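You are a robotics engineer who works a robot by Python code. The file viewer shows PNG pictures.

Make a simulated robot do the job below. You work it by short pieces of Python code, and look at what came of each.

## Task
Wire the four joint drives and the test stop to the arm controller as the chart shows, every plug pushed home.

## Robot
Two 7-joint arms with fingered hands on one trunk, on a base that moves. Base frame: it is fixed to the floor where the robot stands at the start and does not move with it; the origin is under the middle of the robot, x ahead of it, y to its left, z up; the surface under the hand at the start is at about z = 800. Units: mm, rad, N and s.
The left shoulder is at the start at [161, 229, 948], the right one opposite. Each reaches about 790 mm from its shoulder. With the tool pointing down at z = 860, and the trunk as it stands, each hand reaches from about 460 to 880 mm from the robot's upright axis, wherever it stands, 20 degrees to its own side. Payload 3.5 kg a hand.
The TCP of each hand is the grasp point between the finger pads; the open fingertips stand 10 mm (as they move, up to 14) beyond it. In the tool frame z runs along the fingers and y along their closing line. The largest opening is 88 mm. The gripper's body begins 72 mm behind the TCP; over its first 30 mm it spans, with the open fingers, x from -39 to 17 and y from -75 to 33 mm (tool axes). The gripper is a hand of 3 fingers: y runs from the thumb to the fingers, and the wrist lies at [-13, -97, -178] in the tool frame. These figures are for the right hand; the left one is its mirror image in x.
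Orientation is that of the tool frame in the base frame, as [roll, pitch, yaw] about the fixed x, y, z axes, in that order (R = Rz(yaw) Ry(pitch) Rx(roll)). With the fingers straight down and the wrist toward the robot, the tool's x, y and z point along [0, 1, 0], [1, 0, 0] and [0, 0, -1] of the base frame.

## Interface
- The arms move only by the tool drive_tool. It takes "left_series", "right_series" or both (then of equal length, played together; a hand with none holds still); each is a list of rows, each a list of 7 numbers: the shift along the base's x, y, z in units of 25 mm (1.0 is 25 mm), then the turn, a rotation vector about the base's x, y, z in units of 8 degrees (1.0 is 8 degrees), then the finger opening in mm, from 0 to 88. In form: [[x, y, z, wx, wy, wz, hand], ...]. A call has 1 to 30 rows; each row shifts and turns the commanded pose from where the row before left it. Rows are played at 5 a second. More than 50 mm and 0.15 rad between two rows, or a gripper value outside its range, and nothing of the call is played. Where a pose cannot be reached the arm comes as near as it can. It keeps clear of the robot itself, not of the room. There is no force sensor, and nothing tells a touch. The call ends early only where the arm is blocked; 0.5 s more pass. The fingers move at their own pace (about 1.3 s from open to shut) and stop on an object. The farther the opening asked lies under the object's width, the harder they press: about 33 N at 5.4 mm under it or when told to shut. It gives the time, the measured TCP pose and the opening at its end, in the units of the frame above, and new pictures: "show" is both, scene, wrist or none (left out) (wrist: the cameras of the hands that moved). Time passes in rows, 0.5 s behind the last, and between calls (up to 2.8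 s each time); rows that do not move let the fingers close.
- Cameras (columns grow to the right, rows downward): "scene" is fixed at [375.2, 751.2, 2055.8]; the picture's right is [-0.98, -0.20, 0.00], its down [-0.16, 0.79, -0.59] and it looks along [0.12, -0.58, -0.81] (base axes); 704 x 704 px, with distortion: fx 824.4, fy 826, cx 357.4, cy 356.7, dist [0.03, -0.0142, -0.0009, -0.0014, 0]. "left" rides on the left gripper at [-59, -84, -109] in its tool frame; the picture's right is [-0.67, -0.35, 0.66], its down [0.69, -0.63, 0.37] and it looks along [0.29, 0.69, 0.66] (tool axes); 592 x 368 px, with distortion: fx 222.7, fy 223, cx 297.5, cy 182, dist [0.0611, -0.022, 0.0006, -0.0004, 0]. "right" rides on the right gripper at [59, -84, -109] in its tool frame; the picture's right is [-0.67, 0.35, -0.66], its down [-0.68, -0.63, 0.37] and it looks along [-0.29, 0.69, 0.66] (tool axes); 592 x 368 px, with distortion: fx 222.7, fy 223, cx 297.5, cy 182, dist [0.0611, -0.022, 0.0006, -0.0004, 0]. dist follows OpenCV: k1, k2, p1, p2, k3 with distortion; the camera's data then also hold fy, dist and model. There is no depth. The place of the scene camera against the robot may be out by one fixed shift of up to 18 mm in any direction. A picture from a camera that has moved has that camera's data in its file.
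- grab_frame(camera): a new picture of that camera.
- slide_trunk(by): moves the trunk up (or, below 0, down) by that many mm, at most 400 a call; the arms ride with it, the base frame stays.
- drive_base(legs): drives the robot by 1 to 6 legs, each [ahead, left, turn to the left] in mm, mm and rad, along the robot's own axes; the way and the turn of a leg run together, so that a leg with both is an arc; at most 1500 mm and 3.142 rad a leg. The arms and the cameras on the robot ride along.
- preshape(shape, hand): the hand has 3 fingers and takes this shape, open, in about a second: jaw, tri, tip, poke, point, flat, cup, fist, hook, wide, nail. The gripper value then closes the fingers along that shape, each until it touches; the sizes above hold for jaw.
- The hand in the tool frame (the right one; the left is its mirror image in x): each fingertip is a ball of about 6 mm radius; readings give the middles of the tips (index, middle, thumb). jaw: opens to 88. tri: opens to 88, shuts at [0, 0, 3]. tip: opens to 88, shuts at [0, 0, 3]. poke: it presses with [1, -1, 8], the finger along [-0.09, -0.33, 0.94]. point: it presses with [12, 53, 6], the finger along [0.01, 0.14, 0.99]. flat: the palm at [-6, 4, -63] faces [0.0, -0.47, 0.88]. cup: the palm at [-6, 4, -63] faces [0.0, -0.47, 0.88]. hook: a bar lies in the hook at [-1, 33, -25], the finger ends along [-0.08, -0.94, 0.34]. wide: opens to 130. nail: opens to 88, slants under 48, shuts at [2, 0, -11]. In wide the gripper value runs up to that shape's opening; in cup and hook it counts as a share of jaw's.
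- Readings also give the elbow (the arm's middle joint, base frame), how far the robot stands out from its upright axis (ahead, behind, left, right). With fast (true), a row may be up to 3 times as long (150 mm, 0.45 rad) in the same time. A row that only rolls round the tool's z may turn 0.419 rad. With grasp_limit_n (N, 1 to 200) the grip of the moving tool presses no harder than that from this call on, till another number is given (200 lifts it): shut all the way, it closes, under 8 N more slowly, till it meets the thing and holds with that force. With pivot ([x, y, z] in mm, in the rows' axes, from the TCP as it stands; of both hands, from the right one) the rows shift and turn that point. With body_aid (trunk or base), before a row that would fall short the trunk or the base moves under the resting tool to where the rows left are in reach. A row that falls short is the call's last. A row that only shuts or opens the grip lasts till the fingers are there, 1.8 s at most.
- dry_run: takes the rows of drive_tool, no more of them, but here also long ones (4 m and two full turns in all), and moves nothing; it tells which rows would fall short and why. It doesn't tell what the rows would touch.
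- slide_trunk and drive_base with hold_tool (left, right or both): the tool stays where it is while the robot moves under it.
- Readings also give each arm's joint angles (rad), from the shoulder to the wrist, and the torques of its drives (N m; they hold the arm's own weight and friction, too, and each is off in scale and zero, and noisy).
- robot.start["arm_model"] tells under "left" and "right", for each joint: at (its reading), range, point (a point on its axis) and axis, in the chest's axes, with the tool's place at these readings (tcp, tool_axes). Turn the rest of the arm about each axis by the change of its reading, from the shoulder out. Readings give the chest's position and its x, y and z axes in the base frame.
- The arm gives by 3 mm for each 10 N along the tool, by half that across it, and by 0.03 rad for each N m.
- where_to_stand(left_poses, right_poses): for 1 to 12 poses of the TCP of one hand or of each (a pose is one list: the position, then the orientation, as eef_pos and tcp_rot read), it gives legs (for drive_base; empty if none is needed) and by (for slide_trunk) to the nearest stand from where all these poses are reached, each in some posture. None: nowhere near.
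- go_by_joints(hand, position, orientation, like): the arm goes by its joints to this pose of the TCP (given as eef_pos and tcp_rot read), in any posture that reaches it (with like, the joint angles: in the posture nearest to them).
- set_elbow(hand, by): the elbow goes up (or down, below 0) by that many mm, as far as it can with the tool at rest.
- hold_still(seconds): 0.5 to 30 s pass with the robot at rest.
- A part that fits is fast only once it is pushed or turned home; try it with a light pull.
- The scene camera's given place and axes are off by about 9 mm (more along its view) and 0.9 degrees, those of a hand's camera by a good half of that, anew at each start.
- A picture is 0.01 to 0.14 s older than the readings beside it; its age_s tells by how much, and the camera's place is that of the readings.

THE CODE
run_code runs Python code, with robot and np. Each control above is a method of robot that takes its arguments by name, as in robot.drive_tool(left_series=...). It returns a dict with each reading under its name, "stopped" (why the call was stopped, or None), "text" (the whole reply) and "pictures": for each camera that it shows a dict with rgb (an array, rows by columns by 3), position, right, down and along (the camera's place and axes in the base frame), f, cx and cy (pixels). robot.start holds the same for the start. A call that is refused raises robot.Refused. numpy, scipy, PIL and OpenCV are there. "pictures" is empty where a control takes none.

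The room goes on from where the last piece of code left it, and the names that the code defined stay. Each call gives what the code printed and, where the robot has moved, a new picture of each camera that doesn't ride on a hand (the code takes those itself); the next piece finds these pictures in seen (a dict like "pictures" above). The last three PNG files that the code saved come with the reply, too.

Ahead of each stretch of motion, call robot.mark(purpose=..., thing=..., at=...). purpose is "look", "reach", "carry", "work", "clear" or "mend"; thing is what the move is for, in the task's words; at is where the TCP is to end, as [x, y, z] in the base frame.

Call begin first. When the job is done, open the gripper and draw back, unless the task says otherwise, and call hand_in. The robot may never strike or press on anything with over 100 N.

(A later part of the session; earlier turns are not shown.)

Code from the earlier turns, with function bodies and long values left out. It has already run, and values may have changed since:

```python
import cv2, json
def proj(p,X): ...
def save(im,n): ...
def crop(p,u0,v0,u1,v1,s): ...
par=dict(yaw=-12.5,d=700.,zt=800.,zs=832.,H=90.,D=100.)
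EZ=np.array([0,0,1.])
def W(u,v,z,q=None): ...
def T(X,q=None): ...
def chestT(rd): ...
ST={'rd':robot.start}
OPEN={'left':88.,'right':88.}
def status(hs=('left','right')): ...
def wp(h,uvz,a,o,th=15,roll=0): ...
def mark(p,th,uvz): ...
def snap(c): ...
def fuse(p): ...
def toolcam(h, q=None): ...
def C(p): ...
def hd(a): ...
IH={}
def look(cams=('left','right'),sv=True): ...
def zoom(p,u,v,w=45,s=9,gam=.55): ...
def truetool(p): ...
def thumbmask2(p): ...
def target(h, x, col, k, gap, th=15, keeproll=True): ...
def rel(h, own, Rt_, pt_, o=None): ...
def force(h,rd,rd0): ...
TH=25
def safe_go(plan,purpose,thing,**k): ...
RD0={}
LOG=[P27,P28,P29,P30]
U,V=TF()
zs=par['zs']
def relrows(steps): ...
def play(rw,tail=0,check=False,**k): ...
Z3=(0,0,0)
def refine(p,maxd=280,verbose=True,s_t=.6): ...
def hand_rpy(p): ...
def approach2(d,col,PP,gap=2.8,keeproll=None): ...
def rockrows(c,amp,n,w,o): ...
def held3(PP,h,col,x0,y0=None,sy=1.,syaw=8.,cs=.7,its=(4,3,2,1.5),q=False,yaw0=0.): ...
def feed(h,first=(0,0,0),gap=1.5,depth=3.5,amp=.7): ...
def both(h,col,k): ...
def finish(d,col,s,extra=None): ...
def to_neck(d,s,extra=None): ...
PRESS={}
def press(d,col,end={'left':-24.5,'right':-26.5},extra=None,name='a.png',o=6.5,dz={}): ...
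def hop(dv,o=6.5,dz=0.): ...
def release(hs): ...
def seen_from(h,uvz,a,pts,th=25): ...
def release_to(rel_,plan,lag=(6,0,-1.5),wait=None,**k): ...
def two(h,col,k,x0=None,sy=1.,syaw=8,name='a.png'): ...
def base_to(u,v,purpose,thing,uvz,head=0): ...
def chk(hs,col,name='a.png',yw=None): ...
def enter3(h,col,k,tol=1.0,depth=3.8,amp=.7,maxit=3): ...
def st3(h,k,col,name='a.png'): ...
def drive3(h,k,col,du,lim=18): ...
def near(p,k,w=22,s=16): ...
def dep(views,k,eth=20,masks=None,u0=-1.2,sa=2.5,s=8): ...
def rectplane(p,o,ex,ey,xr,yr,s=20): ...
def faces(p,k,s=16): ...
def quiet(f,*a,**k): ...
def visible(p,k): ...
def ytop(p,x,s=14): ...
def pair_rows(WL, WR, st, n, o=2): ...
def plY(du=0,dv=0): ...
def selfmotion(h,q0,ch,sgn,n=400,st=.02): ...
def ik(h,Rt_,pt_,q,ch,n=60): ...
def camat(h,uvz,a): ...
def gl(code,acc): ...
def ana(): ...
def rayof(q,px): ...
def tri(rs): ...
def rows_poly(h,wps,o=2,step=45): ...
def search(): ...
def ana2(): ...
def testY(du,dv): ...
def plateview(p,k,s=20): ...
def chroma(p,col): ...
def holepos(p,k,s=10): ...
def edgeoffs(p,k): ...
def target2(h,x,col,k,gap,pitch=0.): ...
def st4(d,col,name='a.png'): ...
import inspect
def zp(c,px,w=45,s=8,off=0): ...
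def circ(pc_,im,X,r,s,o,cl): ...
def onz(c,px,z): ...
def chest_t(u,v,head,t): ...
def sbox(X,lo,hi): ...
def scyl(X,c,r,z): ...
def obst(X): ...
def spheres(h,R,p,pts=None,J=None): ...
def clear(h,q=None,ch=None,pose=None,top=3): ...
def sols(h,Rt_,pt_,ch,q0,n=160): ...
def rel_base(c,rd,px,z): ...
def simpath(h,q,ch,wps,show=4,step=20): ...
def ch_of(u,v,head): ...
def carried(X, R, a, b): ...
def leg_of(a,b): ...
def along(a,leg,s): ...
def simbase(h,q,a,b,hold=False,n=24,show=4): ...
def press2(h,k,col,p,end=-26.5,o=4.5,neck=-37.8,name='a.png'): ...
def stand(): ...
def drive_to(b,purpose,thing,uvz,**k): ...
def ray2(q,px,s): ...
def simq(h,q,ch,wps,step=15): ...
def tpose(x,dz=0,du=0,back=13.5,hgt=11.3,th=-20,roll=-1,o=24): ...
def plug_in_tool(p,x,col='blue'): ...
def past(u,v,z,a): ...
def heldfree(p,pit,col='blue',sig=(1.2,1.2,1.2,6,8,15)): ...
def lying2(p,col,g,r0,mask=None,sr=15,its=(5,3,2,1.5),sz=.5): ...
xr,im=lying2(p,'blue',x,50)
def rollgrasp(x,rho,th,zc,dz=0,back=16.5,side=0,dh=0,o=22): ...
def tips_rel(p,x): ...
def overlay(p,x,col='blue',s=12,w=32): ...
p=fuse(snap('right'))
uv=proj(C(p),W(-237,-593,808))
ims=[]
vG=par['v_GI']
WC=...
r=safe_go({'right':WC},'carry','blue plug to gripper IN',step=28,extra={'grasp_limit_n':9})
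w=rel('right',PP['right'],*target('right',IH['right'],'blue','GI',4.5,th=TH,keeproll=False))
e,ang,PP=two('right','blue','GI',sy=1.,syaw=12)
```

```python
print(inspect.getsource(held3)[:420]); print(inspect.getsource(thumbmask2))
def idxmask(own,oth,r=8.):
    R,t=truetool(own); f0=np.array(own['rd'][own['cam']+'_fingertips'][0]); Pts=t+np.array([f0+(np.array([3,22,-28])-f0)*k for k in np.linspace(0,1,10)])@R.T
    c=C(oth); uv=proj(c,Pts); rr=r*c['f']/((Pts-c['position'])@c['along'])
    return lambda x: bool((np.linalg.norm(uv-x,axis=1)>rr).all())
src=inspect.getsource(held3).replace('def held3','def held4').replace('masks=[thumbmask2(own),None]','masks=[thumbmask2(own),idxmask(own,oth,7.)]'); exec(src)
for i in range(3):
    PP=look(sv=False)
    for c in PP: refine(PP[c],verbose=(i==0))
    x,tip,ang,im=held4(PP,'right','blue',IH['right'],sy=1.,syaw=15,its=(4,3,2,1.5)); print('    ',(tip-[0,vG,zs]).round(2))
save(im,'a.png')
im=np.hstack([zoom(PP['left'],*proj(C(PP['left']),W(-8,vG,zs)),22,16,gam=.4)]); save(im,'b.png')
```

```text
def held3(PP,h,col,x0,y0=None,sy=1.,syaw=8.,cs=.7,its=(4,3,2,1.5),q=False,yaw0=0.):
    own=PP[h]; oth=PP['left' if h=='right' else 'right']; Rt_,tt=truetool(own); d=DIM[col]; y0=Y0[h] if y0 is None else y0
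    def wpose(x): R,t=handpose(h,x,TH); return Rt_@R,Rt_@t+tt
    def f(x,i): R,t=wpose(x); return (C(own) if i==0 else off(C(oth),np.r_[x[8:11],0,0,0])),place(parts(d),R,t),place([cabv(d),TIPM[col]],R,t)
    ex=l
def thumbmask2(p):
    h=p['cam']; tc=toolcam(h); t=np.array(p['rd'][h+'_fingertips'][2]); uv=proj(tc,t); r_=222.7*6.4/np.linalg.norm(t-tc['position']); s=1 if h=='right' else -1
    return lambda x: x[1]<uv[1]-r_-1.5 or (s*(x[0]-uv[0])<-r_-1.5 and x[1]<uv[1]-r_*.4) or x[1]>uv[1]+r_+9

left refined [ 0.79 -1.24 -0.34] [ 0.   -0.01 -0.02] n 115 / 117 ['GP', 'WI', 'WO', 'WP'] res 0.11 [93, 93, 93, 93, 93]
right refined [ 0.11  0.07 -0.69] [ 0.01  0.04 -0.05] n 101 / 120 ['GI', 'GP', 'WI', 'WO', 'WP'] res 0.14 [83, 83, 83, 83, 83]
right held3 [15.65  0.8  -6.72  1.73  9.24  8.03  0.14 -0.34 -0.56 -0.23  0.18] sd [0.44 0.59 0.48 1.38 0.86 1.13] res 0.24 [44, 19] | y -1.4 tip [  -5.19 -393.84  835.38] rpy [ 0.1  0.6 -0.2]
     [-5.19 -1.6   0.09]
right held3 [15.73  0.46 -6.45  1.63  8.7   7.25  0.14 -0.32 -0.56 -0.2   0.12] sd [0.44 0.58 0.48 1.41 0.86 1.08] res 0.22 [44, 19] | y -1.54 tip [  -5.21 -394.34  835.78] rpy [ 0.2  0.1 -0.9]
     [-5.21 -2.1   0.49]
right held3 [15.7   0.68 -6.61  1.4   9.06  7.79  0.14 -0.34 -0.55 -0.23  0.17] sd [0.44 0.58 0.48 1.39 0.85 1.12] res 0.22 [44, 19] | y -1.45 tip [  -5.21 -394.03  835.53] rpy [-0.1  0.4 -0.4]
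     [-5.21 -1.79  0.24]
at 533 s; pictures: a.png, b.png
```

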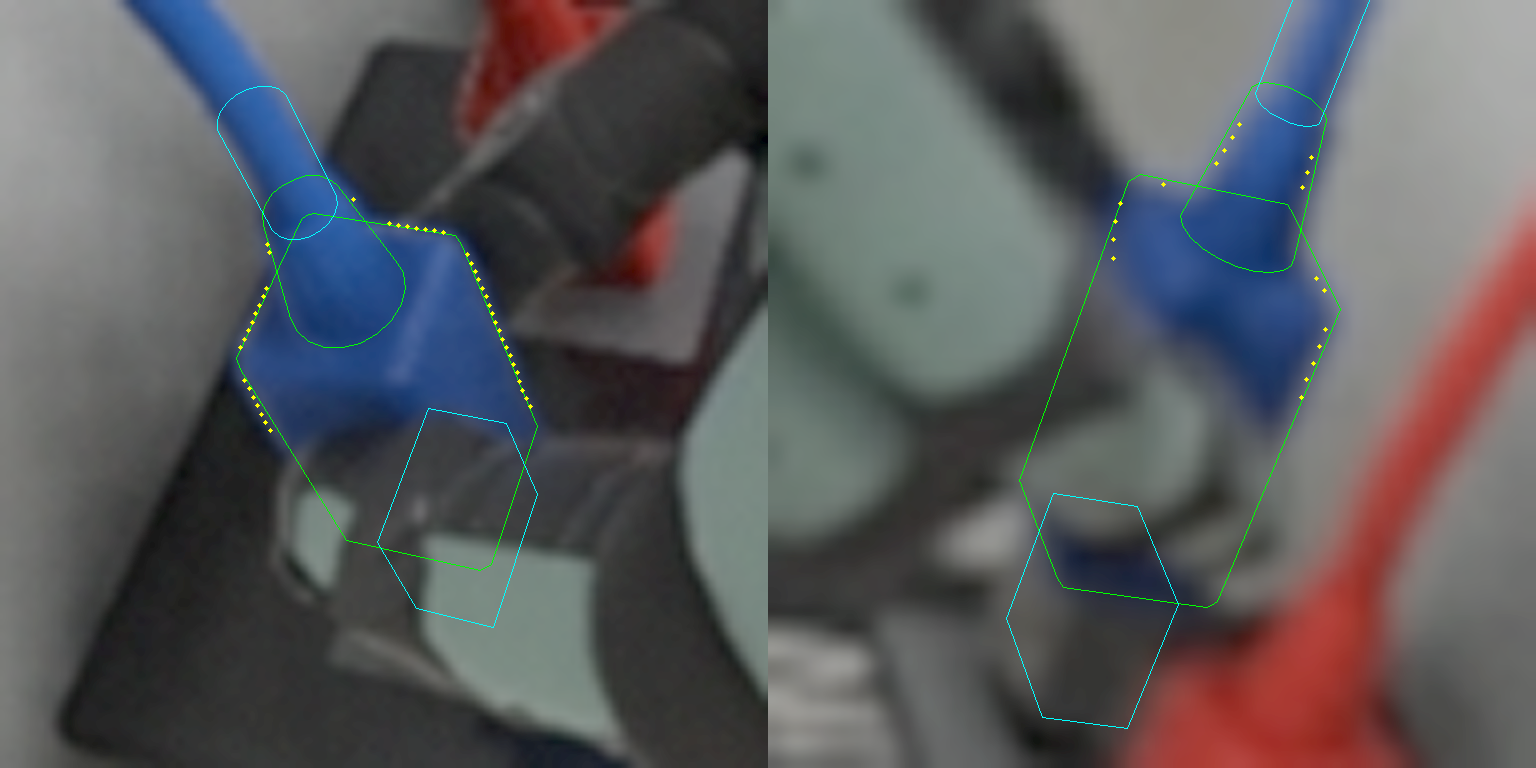

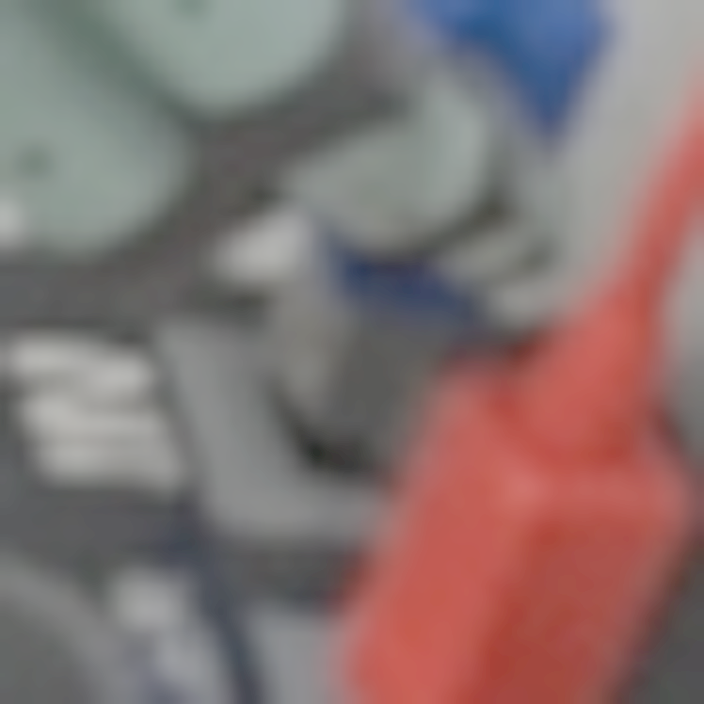

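```python
IH['right']=x[:6]
play({'right':relrows([((2.0,1.9,-.35),Z3,2,2)])},tail=1)
def two4(h,col,k,n=2):
    es=[]
    for i in range(n):
        PP=look(sv=False)
        for c in PP: refine(PP[c],verbose=False)
        x,tip,ang,im=held4(PP,h,col,IH[h],sy=1.,syaw=15,its=(4,3,2,1.5)); es.append(tip-[0,par['v_'+k],zs])
    IH[h]=x[:6]; save(im,'a.png'); LOG.append(PP); e=np.mean(es,0); print('   tip',e.round(2),'tcp',T(truetool(PP[h])[1]).round(1)); return e,ang,PP
e,ang,PP=two4('right','blue','GI')
if np.hypot(e[1]-.2,e[2]+.15)<1.0 and e[0]>-5:
    RD0['right']=ST['rd']; play({'right':feed('right',np.r_[0,-.75*(e[1]-.2),-.75*(e[2]+.15)],gap=-e[0],depth=4.2,amp=.7)})
    e,ang,PP=two4('right','blue','GI'); print(force('right',ST['rd'],RD0['right']))
```

```text
right held3 [15.67 -0.22 -5.81  0.98  7.45  6.    0.14 -0.29 -0.57 -0.16 -0.01] sd [0.44 0.71 0.61 1.42 1.05 1.28] res 0.25 [47, 14] | y -1.86 tip [  -3.2  -392.65  835.47] rpy [-0.2 -1.3 -2.1]
right held3 [15.7  -0.16 -5.91  1.25  7.59  6.04  0.14 -0.29 -0.59 -0.15 -0.04] sd [0.44 0.68 0.58 1.43 1.02 1.24] res 0.24 [47, 14] | y -1.81 tip [  -3.13 -392.56  835.35] rpy [ 0.  -1.2 -2.1]
   tip [-3.16 -0.36  0.12] tcp [ -31.3 -389.6  838.5]
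right held3 [14.36 -0.75 -5.6   2.3   7.84  4.12  0.18 -0.32 -0.5  -0.23  0.19] sd [0.44 0.64 0.55 1.45 0.95 1.19] res 0.2 [47, 14] | y -1.79 tip [   2.37 -392.38  835.68] rpy [ 1.4 -1.  -4. ]
right held3 [14.44 -0.71 -5.65  2.49  7.78  4.    0.17 -0.31 -0.5  -0.21  0.14] sd [0.44 0.66 0.56 1.46 0.97 1.22] res 0.22 [47, 14] | y -1.72 tip [   2.45 -392.4   835.66] rpy [ 1.6 -1.  -4.1]
   tip [ 2.41 -0.16  0.38] tcp [ -24.4 -388.7  838.8]
[ 3.  -0.2 -0. ]
at 536 s; pictures: scene, a.png
```

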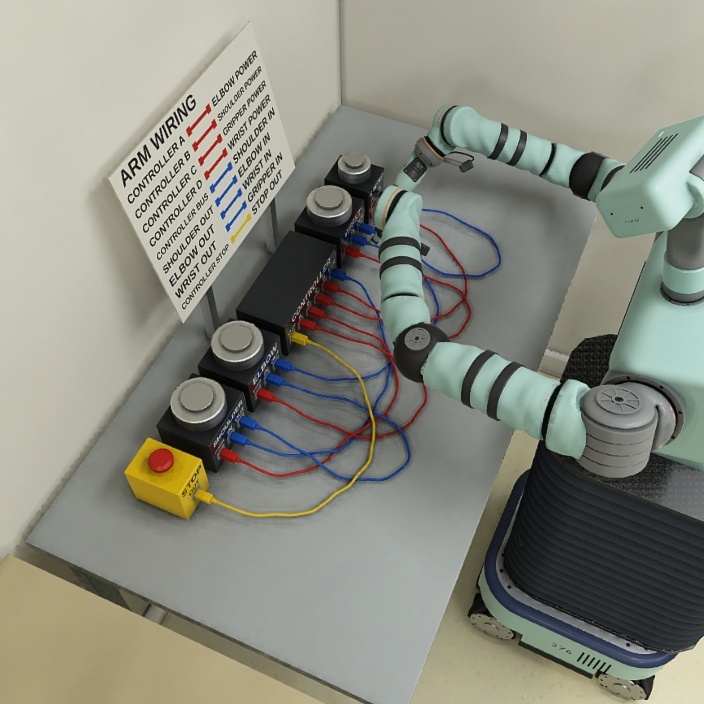

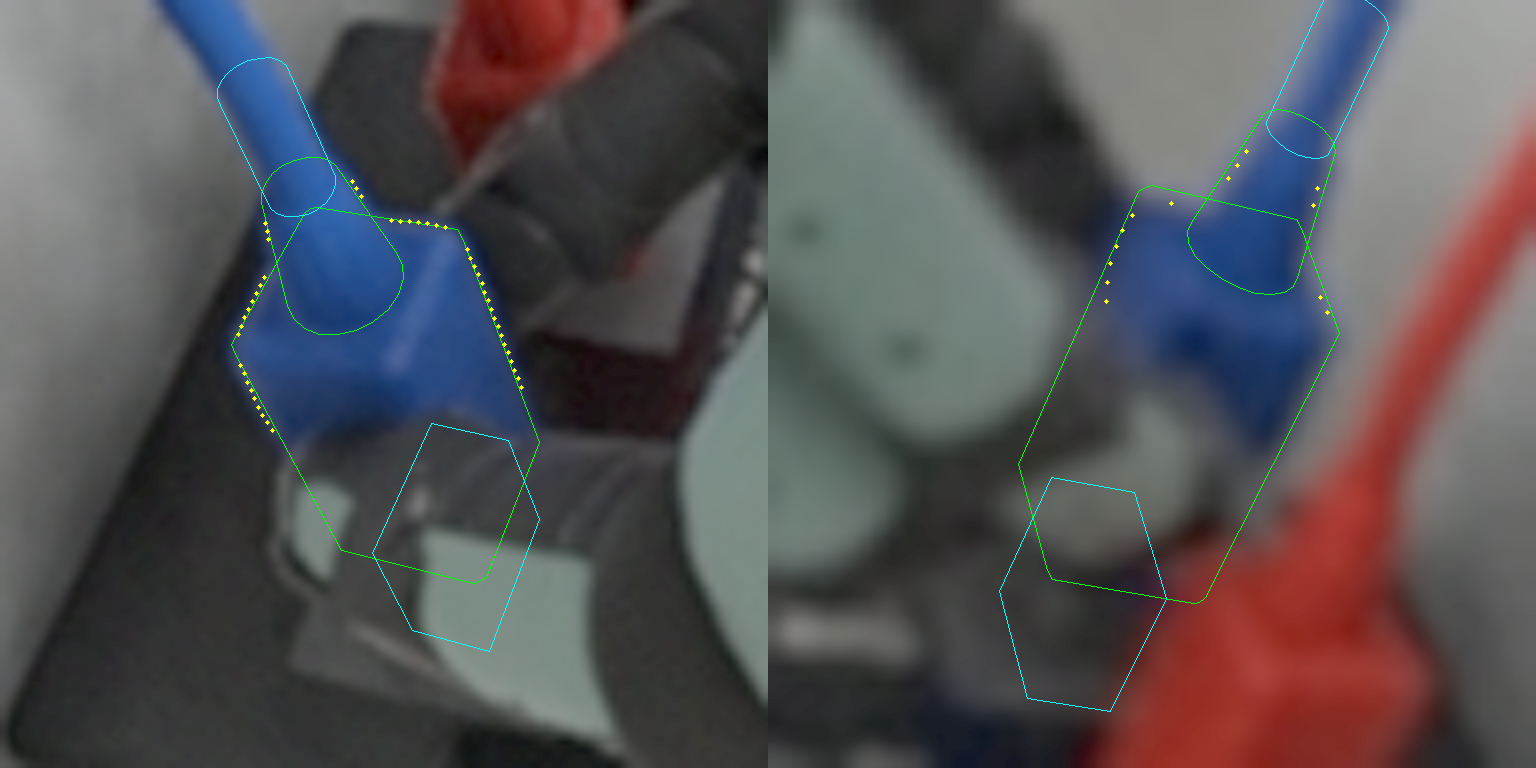

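```python
play({'right':rockrows((9,-1.8,-.3),.8,8,(0,0,3.),2)},grasp_limit_n=16)
s=st3('right','GI','blue')
```

```text
GI in hole: face u -3.19 +-0.22 vz [0.03 0.1 ] rpy [-0.6  0.4  2.5] bias [ 0.27 -0.24] res 0.25 [48, 19] [np.float64(-3.2), np.float64(-3.2), np.float64(-3.2)]
     right F [ 9.3 -0.4 -0.4] tcp [ -16.5 -390.8  839.7] in hand [12.6 -0.3 -6.2  0.8  9.   7.7] tips [3.9, 7.8, 2.8] [0.3, -10.6, 2.1]
at 538 s; pictures: scene, a.png
```

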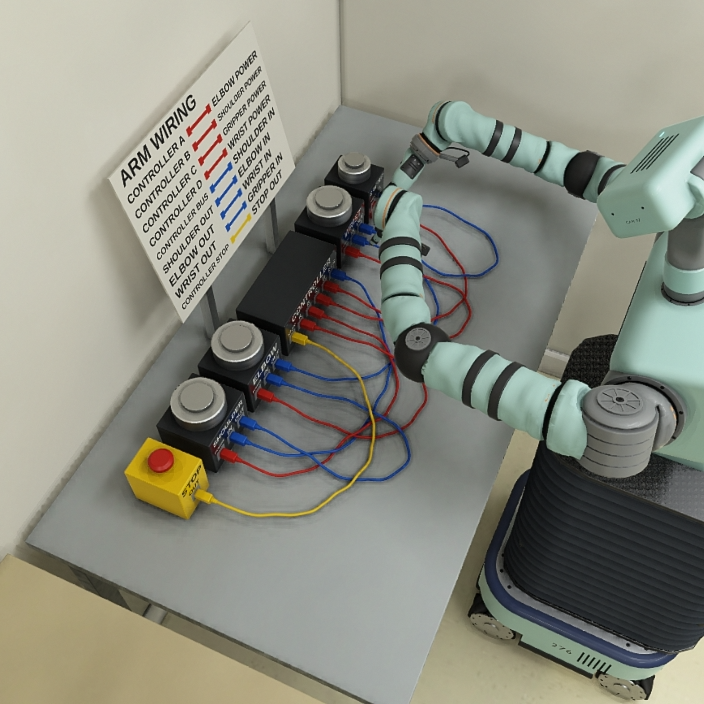

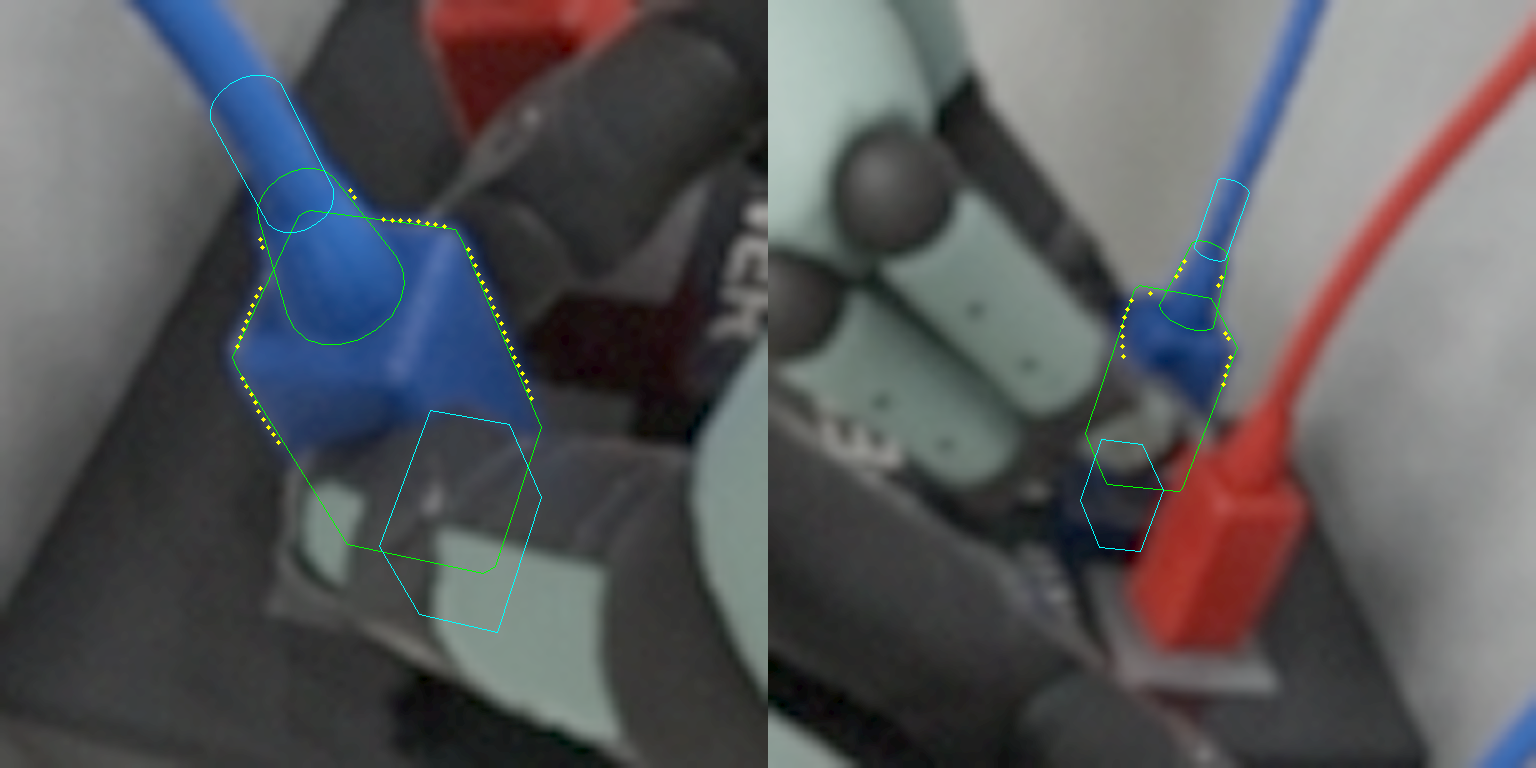

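```python
print(hand_rpy(LOG[-1]['right']).round(1))
to_neck({'right':'GI'},s)
p=fuse(snap('right')); refine(p,verbose=False); print(T(truetool(p)[1]).round(1),hand_rpy(p).round(1))
pl=fuse(snap('left')); refine(pl,verbose=False); x,im=dep([p,pl],'GI',masks=[thumbmask2(p),idxmask(p,pl)],u0=-3); save(im,'b.png')
```

```text
[-0.6 -8.7 -5.1]
[ -40.3 -392.4  839.7] [-0.3 -0.1 -0.1]
GI in hole: face u -2.51 +-0.35 vz [0.05 0.32] rpy [ 0.8 -0.1  0.3] bias [ 0.08 -0.04] res 0.28 [19, 21]
at 540 s; pictures: scene, b.png
```

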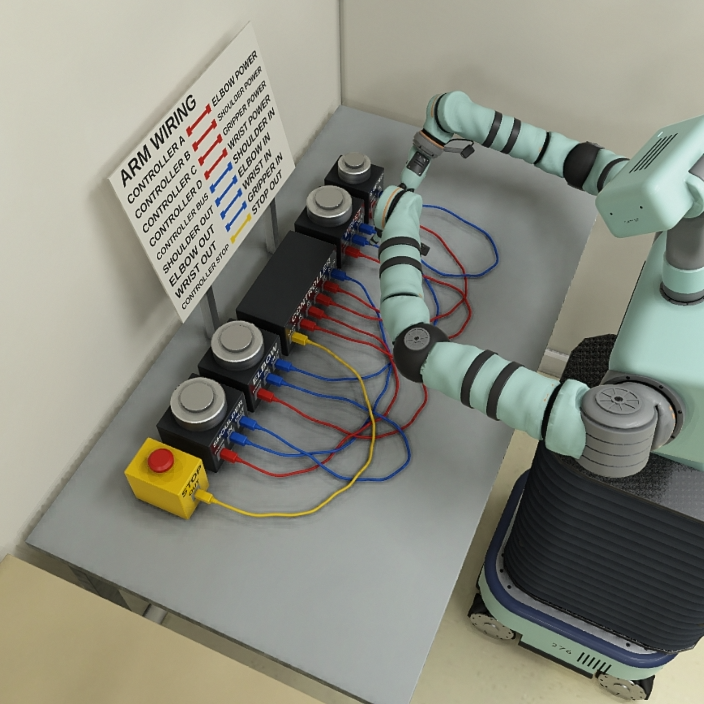

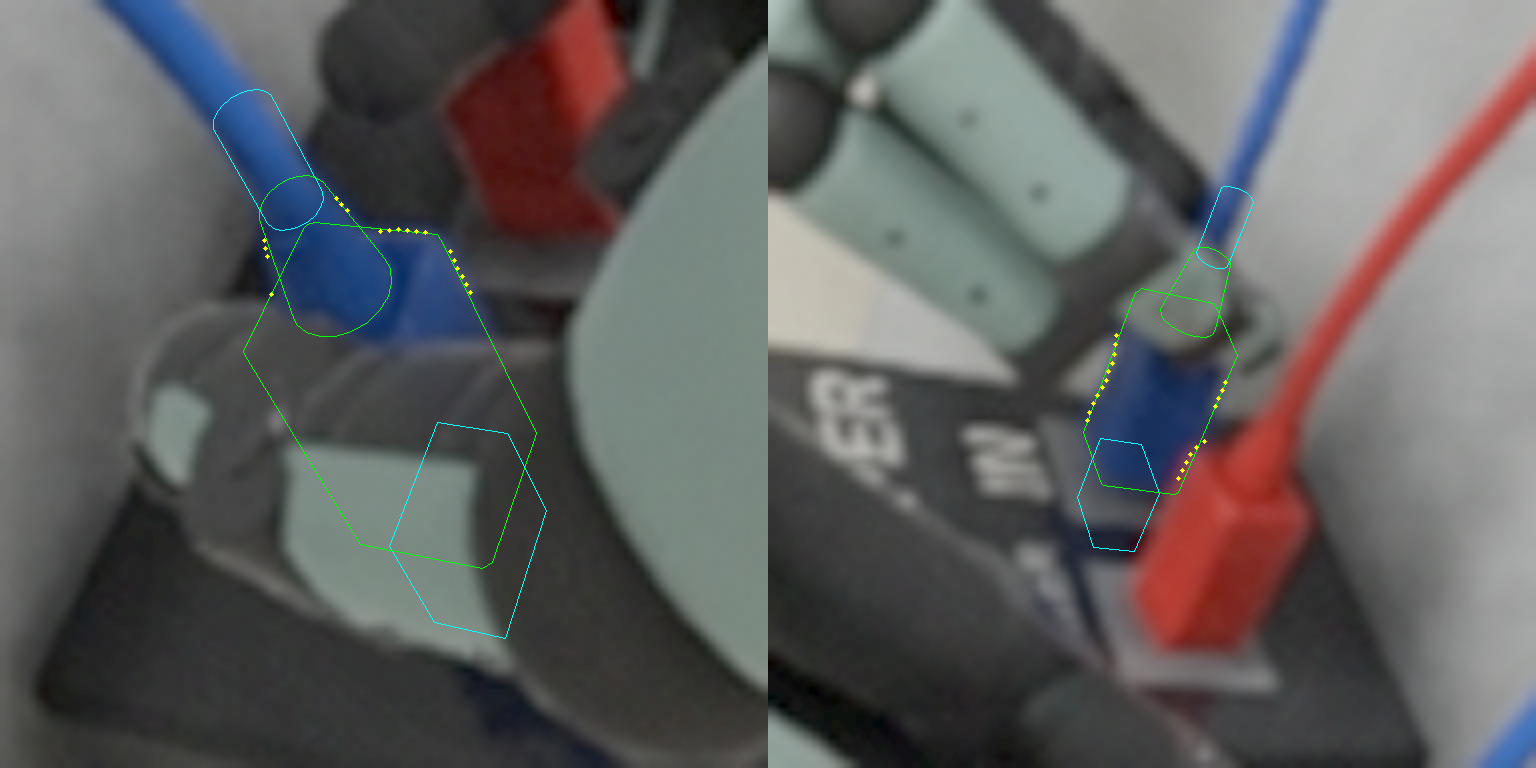

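```python
p2=press2('right','GI','blue',p,neck=-38.8)
pl=fuse(snap('left')); refine(pl,verbose=False); x,im=dep([pl],'GI',masks=[idxmask(p2,pl)]); save(im,'b.png')
ims=[]
for k in ('WO','GI'):
    im=rectplane(PRESS[k],W(0,par['v_'+k]-6.65,zs),U,-EZ,(-16,10),(-10,14),16); im[::6,16*16]=(255,255,0); ims.append(im)
save(np.hstack(ims),'c.png')
```

```text
F [23.8 -4.9 -0.4] tcp [ -32.2 -392.2  839.2] [1.6, 7.0, 3.7] [2.0, -8.5, 2.0] 4.4
GI in hole: face u -0.54 +-0.83 vz [-0.26 -0.31] rpy [-0.2 -0.1  0.1] bias [-0.03] res 0.41 [4]
gap 0.04
GI in hole: face u -1.14 +-4.00 vz [-0.1   0.25] rpy [ 1.2 -0.7 -0.3] bias [-0.04] res 0.3 [18]
at 544 s; pictures: scene, a.png, b.png, c.png
```

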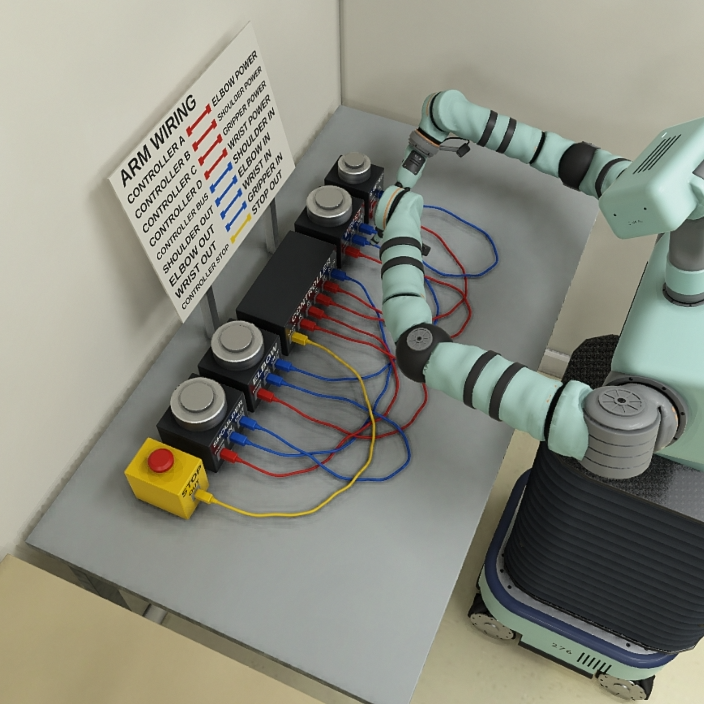

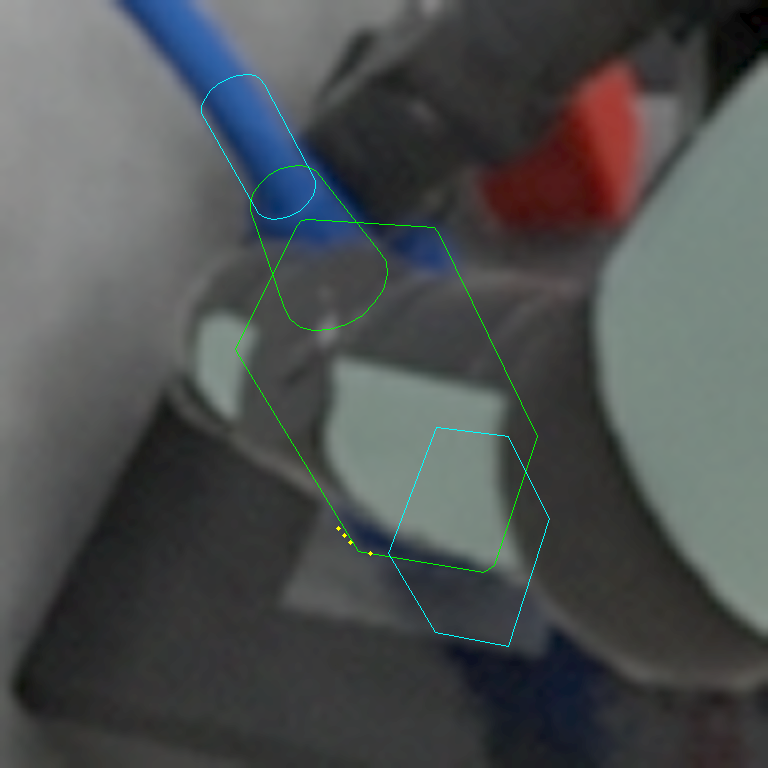

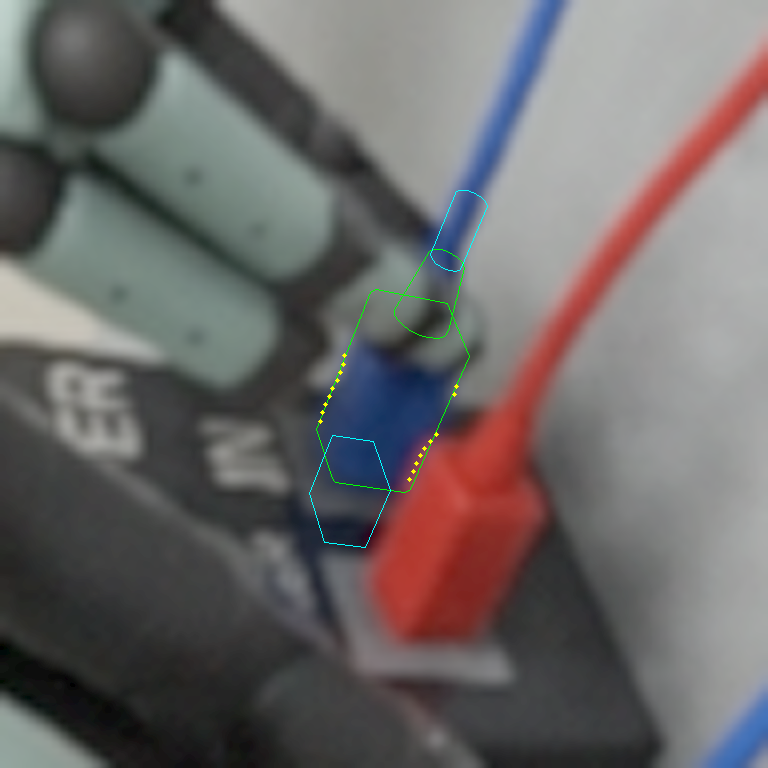

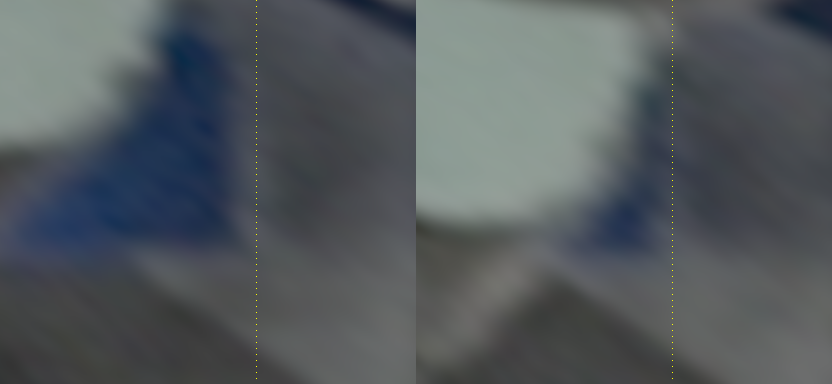

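```python
mark('clear','blue plug in gripper IN',(-62,-400,884))
rw=release_to(['right'],{'right':[wp('right',(-64,-400,885),hd(0),24,25)]},lag=(6,0,-1)); play(rw); status(['right'])
p=fuse(snap('right')); refine(p); pl=fuse(snap('left')); refine(pl)
save(crop(p,0,0,592,368,2.5),'a.png')
ims=[]
for k in ('GI','GP','WO','WI','WP'):
    for pp in (p,pl):
        try:
            (x,im),t=quiet(dep,[pp],k); print(pp['cam'],t.strip())
            if k in('GI','WO'): ims.append(im)
        except Exception as ex: print(k,pp['cam'],ex)
save(cv2.resize(np.hstack(ims),None,fx=.5,fy=.5),'b.png')
```

```text
right T [ -65.2 -404.8  883.8] open 21.9 elbow [-401. -549.  961.] q [ 0.98  0.98 -0.27  1.41  2.09 -1.64 -0.91]
right refined [ 0.07  0.32 -0.25] [ 0.01  0.01 -0.  ] n 60 / 63 ['GI', 'GP', 'WO'] res 0.11 [47, 47, 48, 47, 47]
left refined [ 0.33 -0.62  0.39] [-0.02 -0.04 -0.01] n 115 / 118 ['GP', 'WI', 'WO', 'WP'] res 0.11 [96, 96, 96, 96, 96]
right GI in hole: face u -1.64 +-0.94 vz [-0.29 -0.19] rpy [-1.2  2.   0.9] bias [0.13] res 0.21 [32]
left GI in hole: face u -0.37 +-0.69 vz [-0.08  0.2 ] rpy [2.1 0.1 0.3] bias [-0.08] res 0.33 [38]
right GP in hole: face u -1.41 +-0.42 vz [-0.03 -0.04] rpy [-3.4  2.5 -1.1] bias [0.02] res 0.21 [54]
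left GP in hole: face u -1.41 +-0.45 vz [-0.02  0.09] rpy [-3.9  0.9 -2.5] bias [0.09] res 0.15 [46]
right WO in hole: face u -1.08 +-0.76 vz [-0.1  -0.17] rpy [1.9 0.2 0.4] bias [0.11] res 0.19 [37]
left WO in hole: face u -1.80 +-0.90 vz [ 0.2  -0.28] rpy [ 0.1  0.5 -0.8] bias [-0.] res 1.01 [44]
right WI in hole: face u -1.54 +-0.71 vz [-0.02 -0.04] rpy [ 1.7  0.3 -0.1] bias [0.07] res 0.19 [28]
left WI in hole: face u -2.63 +-1.01 vz [ 0.12 -0.02] rpy [ 1.1  1.4 -1. ] bias [0.12] res 0.32 [32]
right WP in hole: face u -1.11 +-0.55 vz [-0.06 -0.16] rpy [ 0.2 -1.8  0.9] bias [0.05] res 0.49 [26]
left WP in hole: face u -1.90 +-0.54 vz [0.08 0.  ] rpy [ 0.2 -1.4  0. ] bias [0.03] res 0.16 [68]
at 545 s; pictures: scene, a.png, b.png
```

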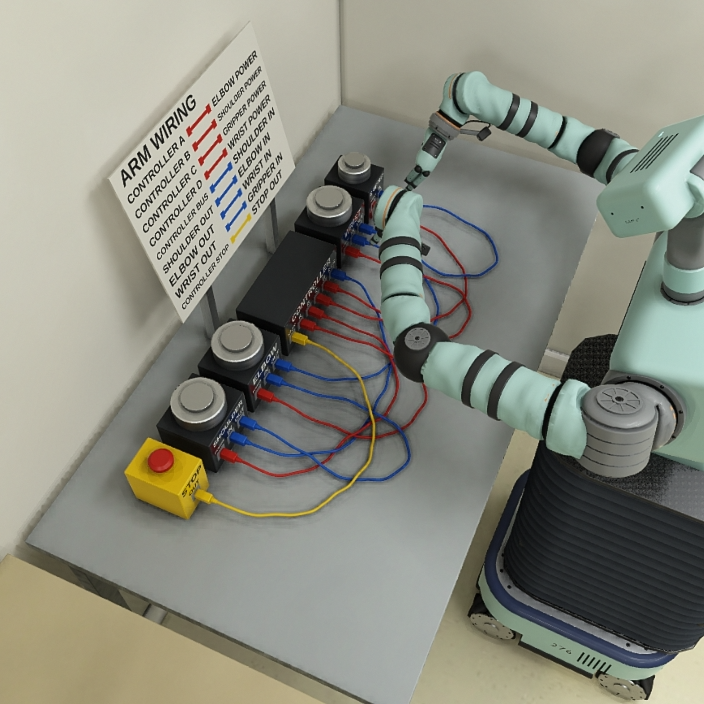

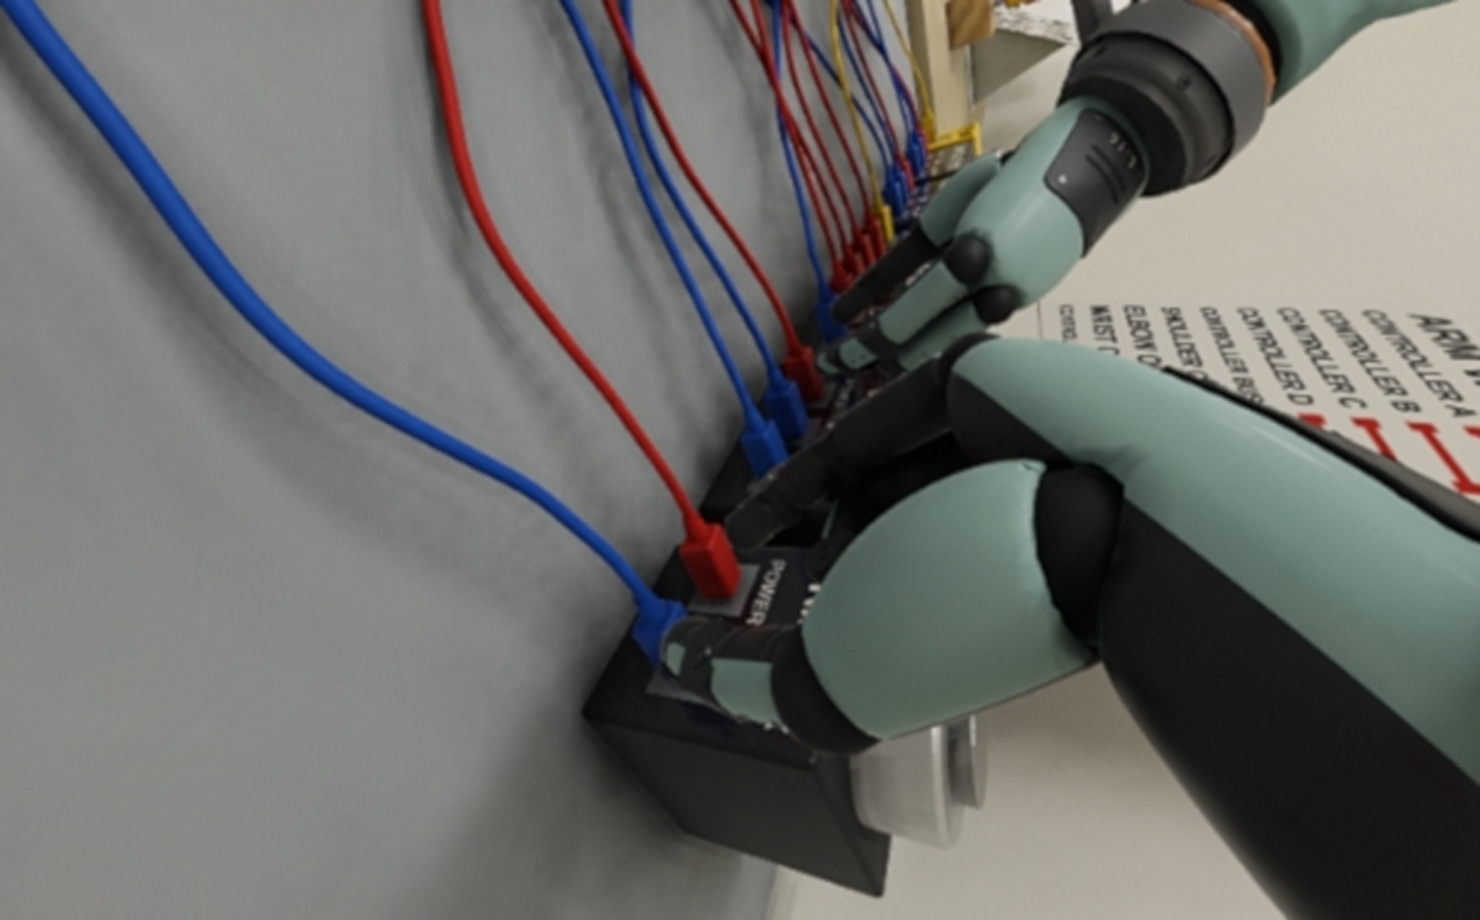

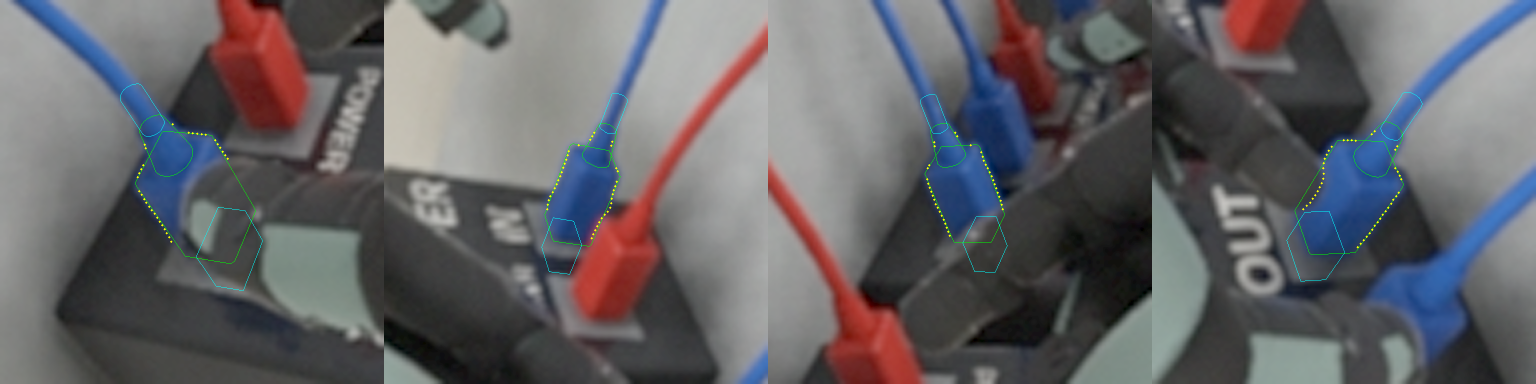

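```python
def fingermask(p):
    h=p['cam']; tc=toolcam(h); ft=np.array(p['rd'][h+'_fingertips']); sx=1 if h=='right' else -1; L=[]
    for f0,f1,r0,r1 in ((ft[0],ft[0]+[2*sx,9,-30],7,10),(ft[0]+[2*sx,9,-30],np.array([3*sx,25,-62]),10,12),(ft[2],ft[2]+[0,-10,-28],7.2,9),(ft[2]+[0,-10,-28],np.array([0,-42,-60]),9,17)):
        L+=[(f0+(f1-f0)*k,r0+(r1-r0)*k) for k in np.linspace(0,1,10)]
    Pts=np.array([a for a,b in L]); uv=proj(tc,Pts); rr=np.array([b for a,b in L])*tc['f']/((Pts-tc['position'])@tc['along'])
    return lambda x: bool((np.linalg.norm(uv-x,axis=1)>rr).all())
res={}
for i in range(2):
    p=fuse(snap('right')); refine(p,verbose=False); pl=fuse(snap('left')); refine(pl,verbose=False)
    for k in ('GI','GP','WO','WI','WP'):
        (x,im),t=quiet(dep,[p,pl],k,masks=[fingermask(p),fingermask(pl)]); print(t.strip()); res[k]=im
save(cv2.resize(np.vstack([np.hstack([res['GI'],res['GP']]),np.hstack([res['WO'],res['WI']])]),None,fx=.5,fy=.5),'a.png')
```

```text
GI in hole: face u -1.03 +-0.24 vz [-0.39 -0.05] rpy [-0.3  0.5 -0.2] bias [ 0.16 -0.12] res 0.27 [29, 38]
GP in hole: face u -1.32 +-0.16 vz [-0.02  0.  ] rpy [-4.9  1.2 -2.6] bias [0.04 0.09] res 0.19 [46, 45]
WO in hole: face u -1.16 +-0.24 vz [ 0.01 -0.25] rpy [ 1.  -0.3 -0.1] bias [0.1  0.08] res 0.22 [33, 31]
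WI in hole: face u -1.84 +-0.25 vz [ 0.08 -0.12] rpy [ 1.8  0.4 -0.2] bias [0.05 0.13] res 0.24 [28, 30]
WP in hole: face u -1.38 +-0.23 vz [ 0.01 -0.19] rpy [ 0.5 -2.1  0.3] bias [0.05 0.02] res 0.33 [28, 69]
GI in hole: face u -0.94 +-0.24 vz [-0.36 -0.05] rpy [-0.3  0.5 -0.2] bias [ 0.15 -0.12] res 0.28 [29, 38]
GP in hole: face u -1.29 +-0.16 vz [-0.02  0.02] rpy [-4.9  1.1 -2.5] bias [0.05 0.08] res 0.19 [46, 46]
WO in hole: face u -1.17 +-0.24 vz [-0.02 -0.33] rpy [ 1.  -0.2 -0.3] bias [0.1  0.09] res 0.22 [33, 31]
WI in hole: face u -1.83 +-0.25 vz [ 0.07 -0.08] rpy [ 1.7  0.3 -0.2] bias [0.06 0.12] res 0.23 [29, 30]
WP in hole: face u -1.37 +-0.23 vz [ 0.02 -0.17] rpy [ 0.5 -2.1  0.2] bias [0.03 0.02] res 0.35 [28, 69]
at 545 s; pictures: a.png
```

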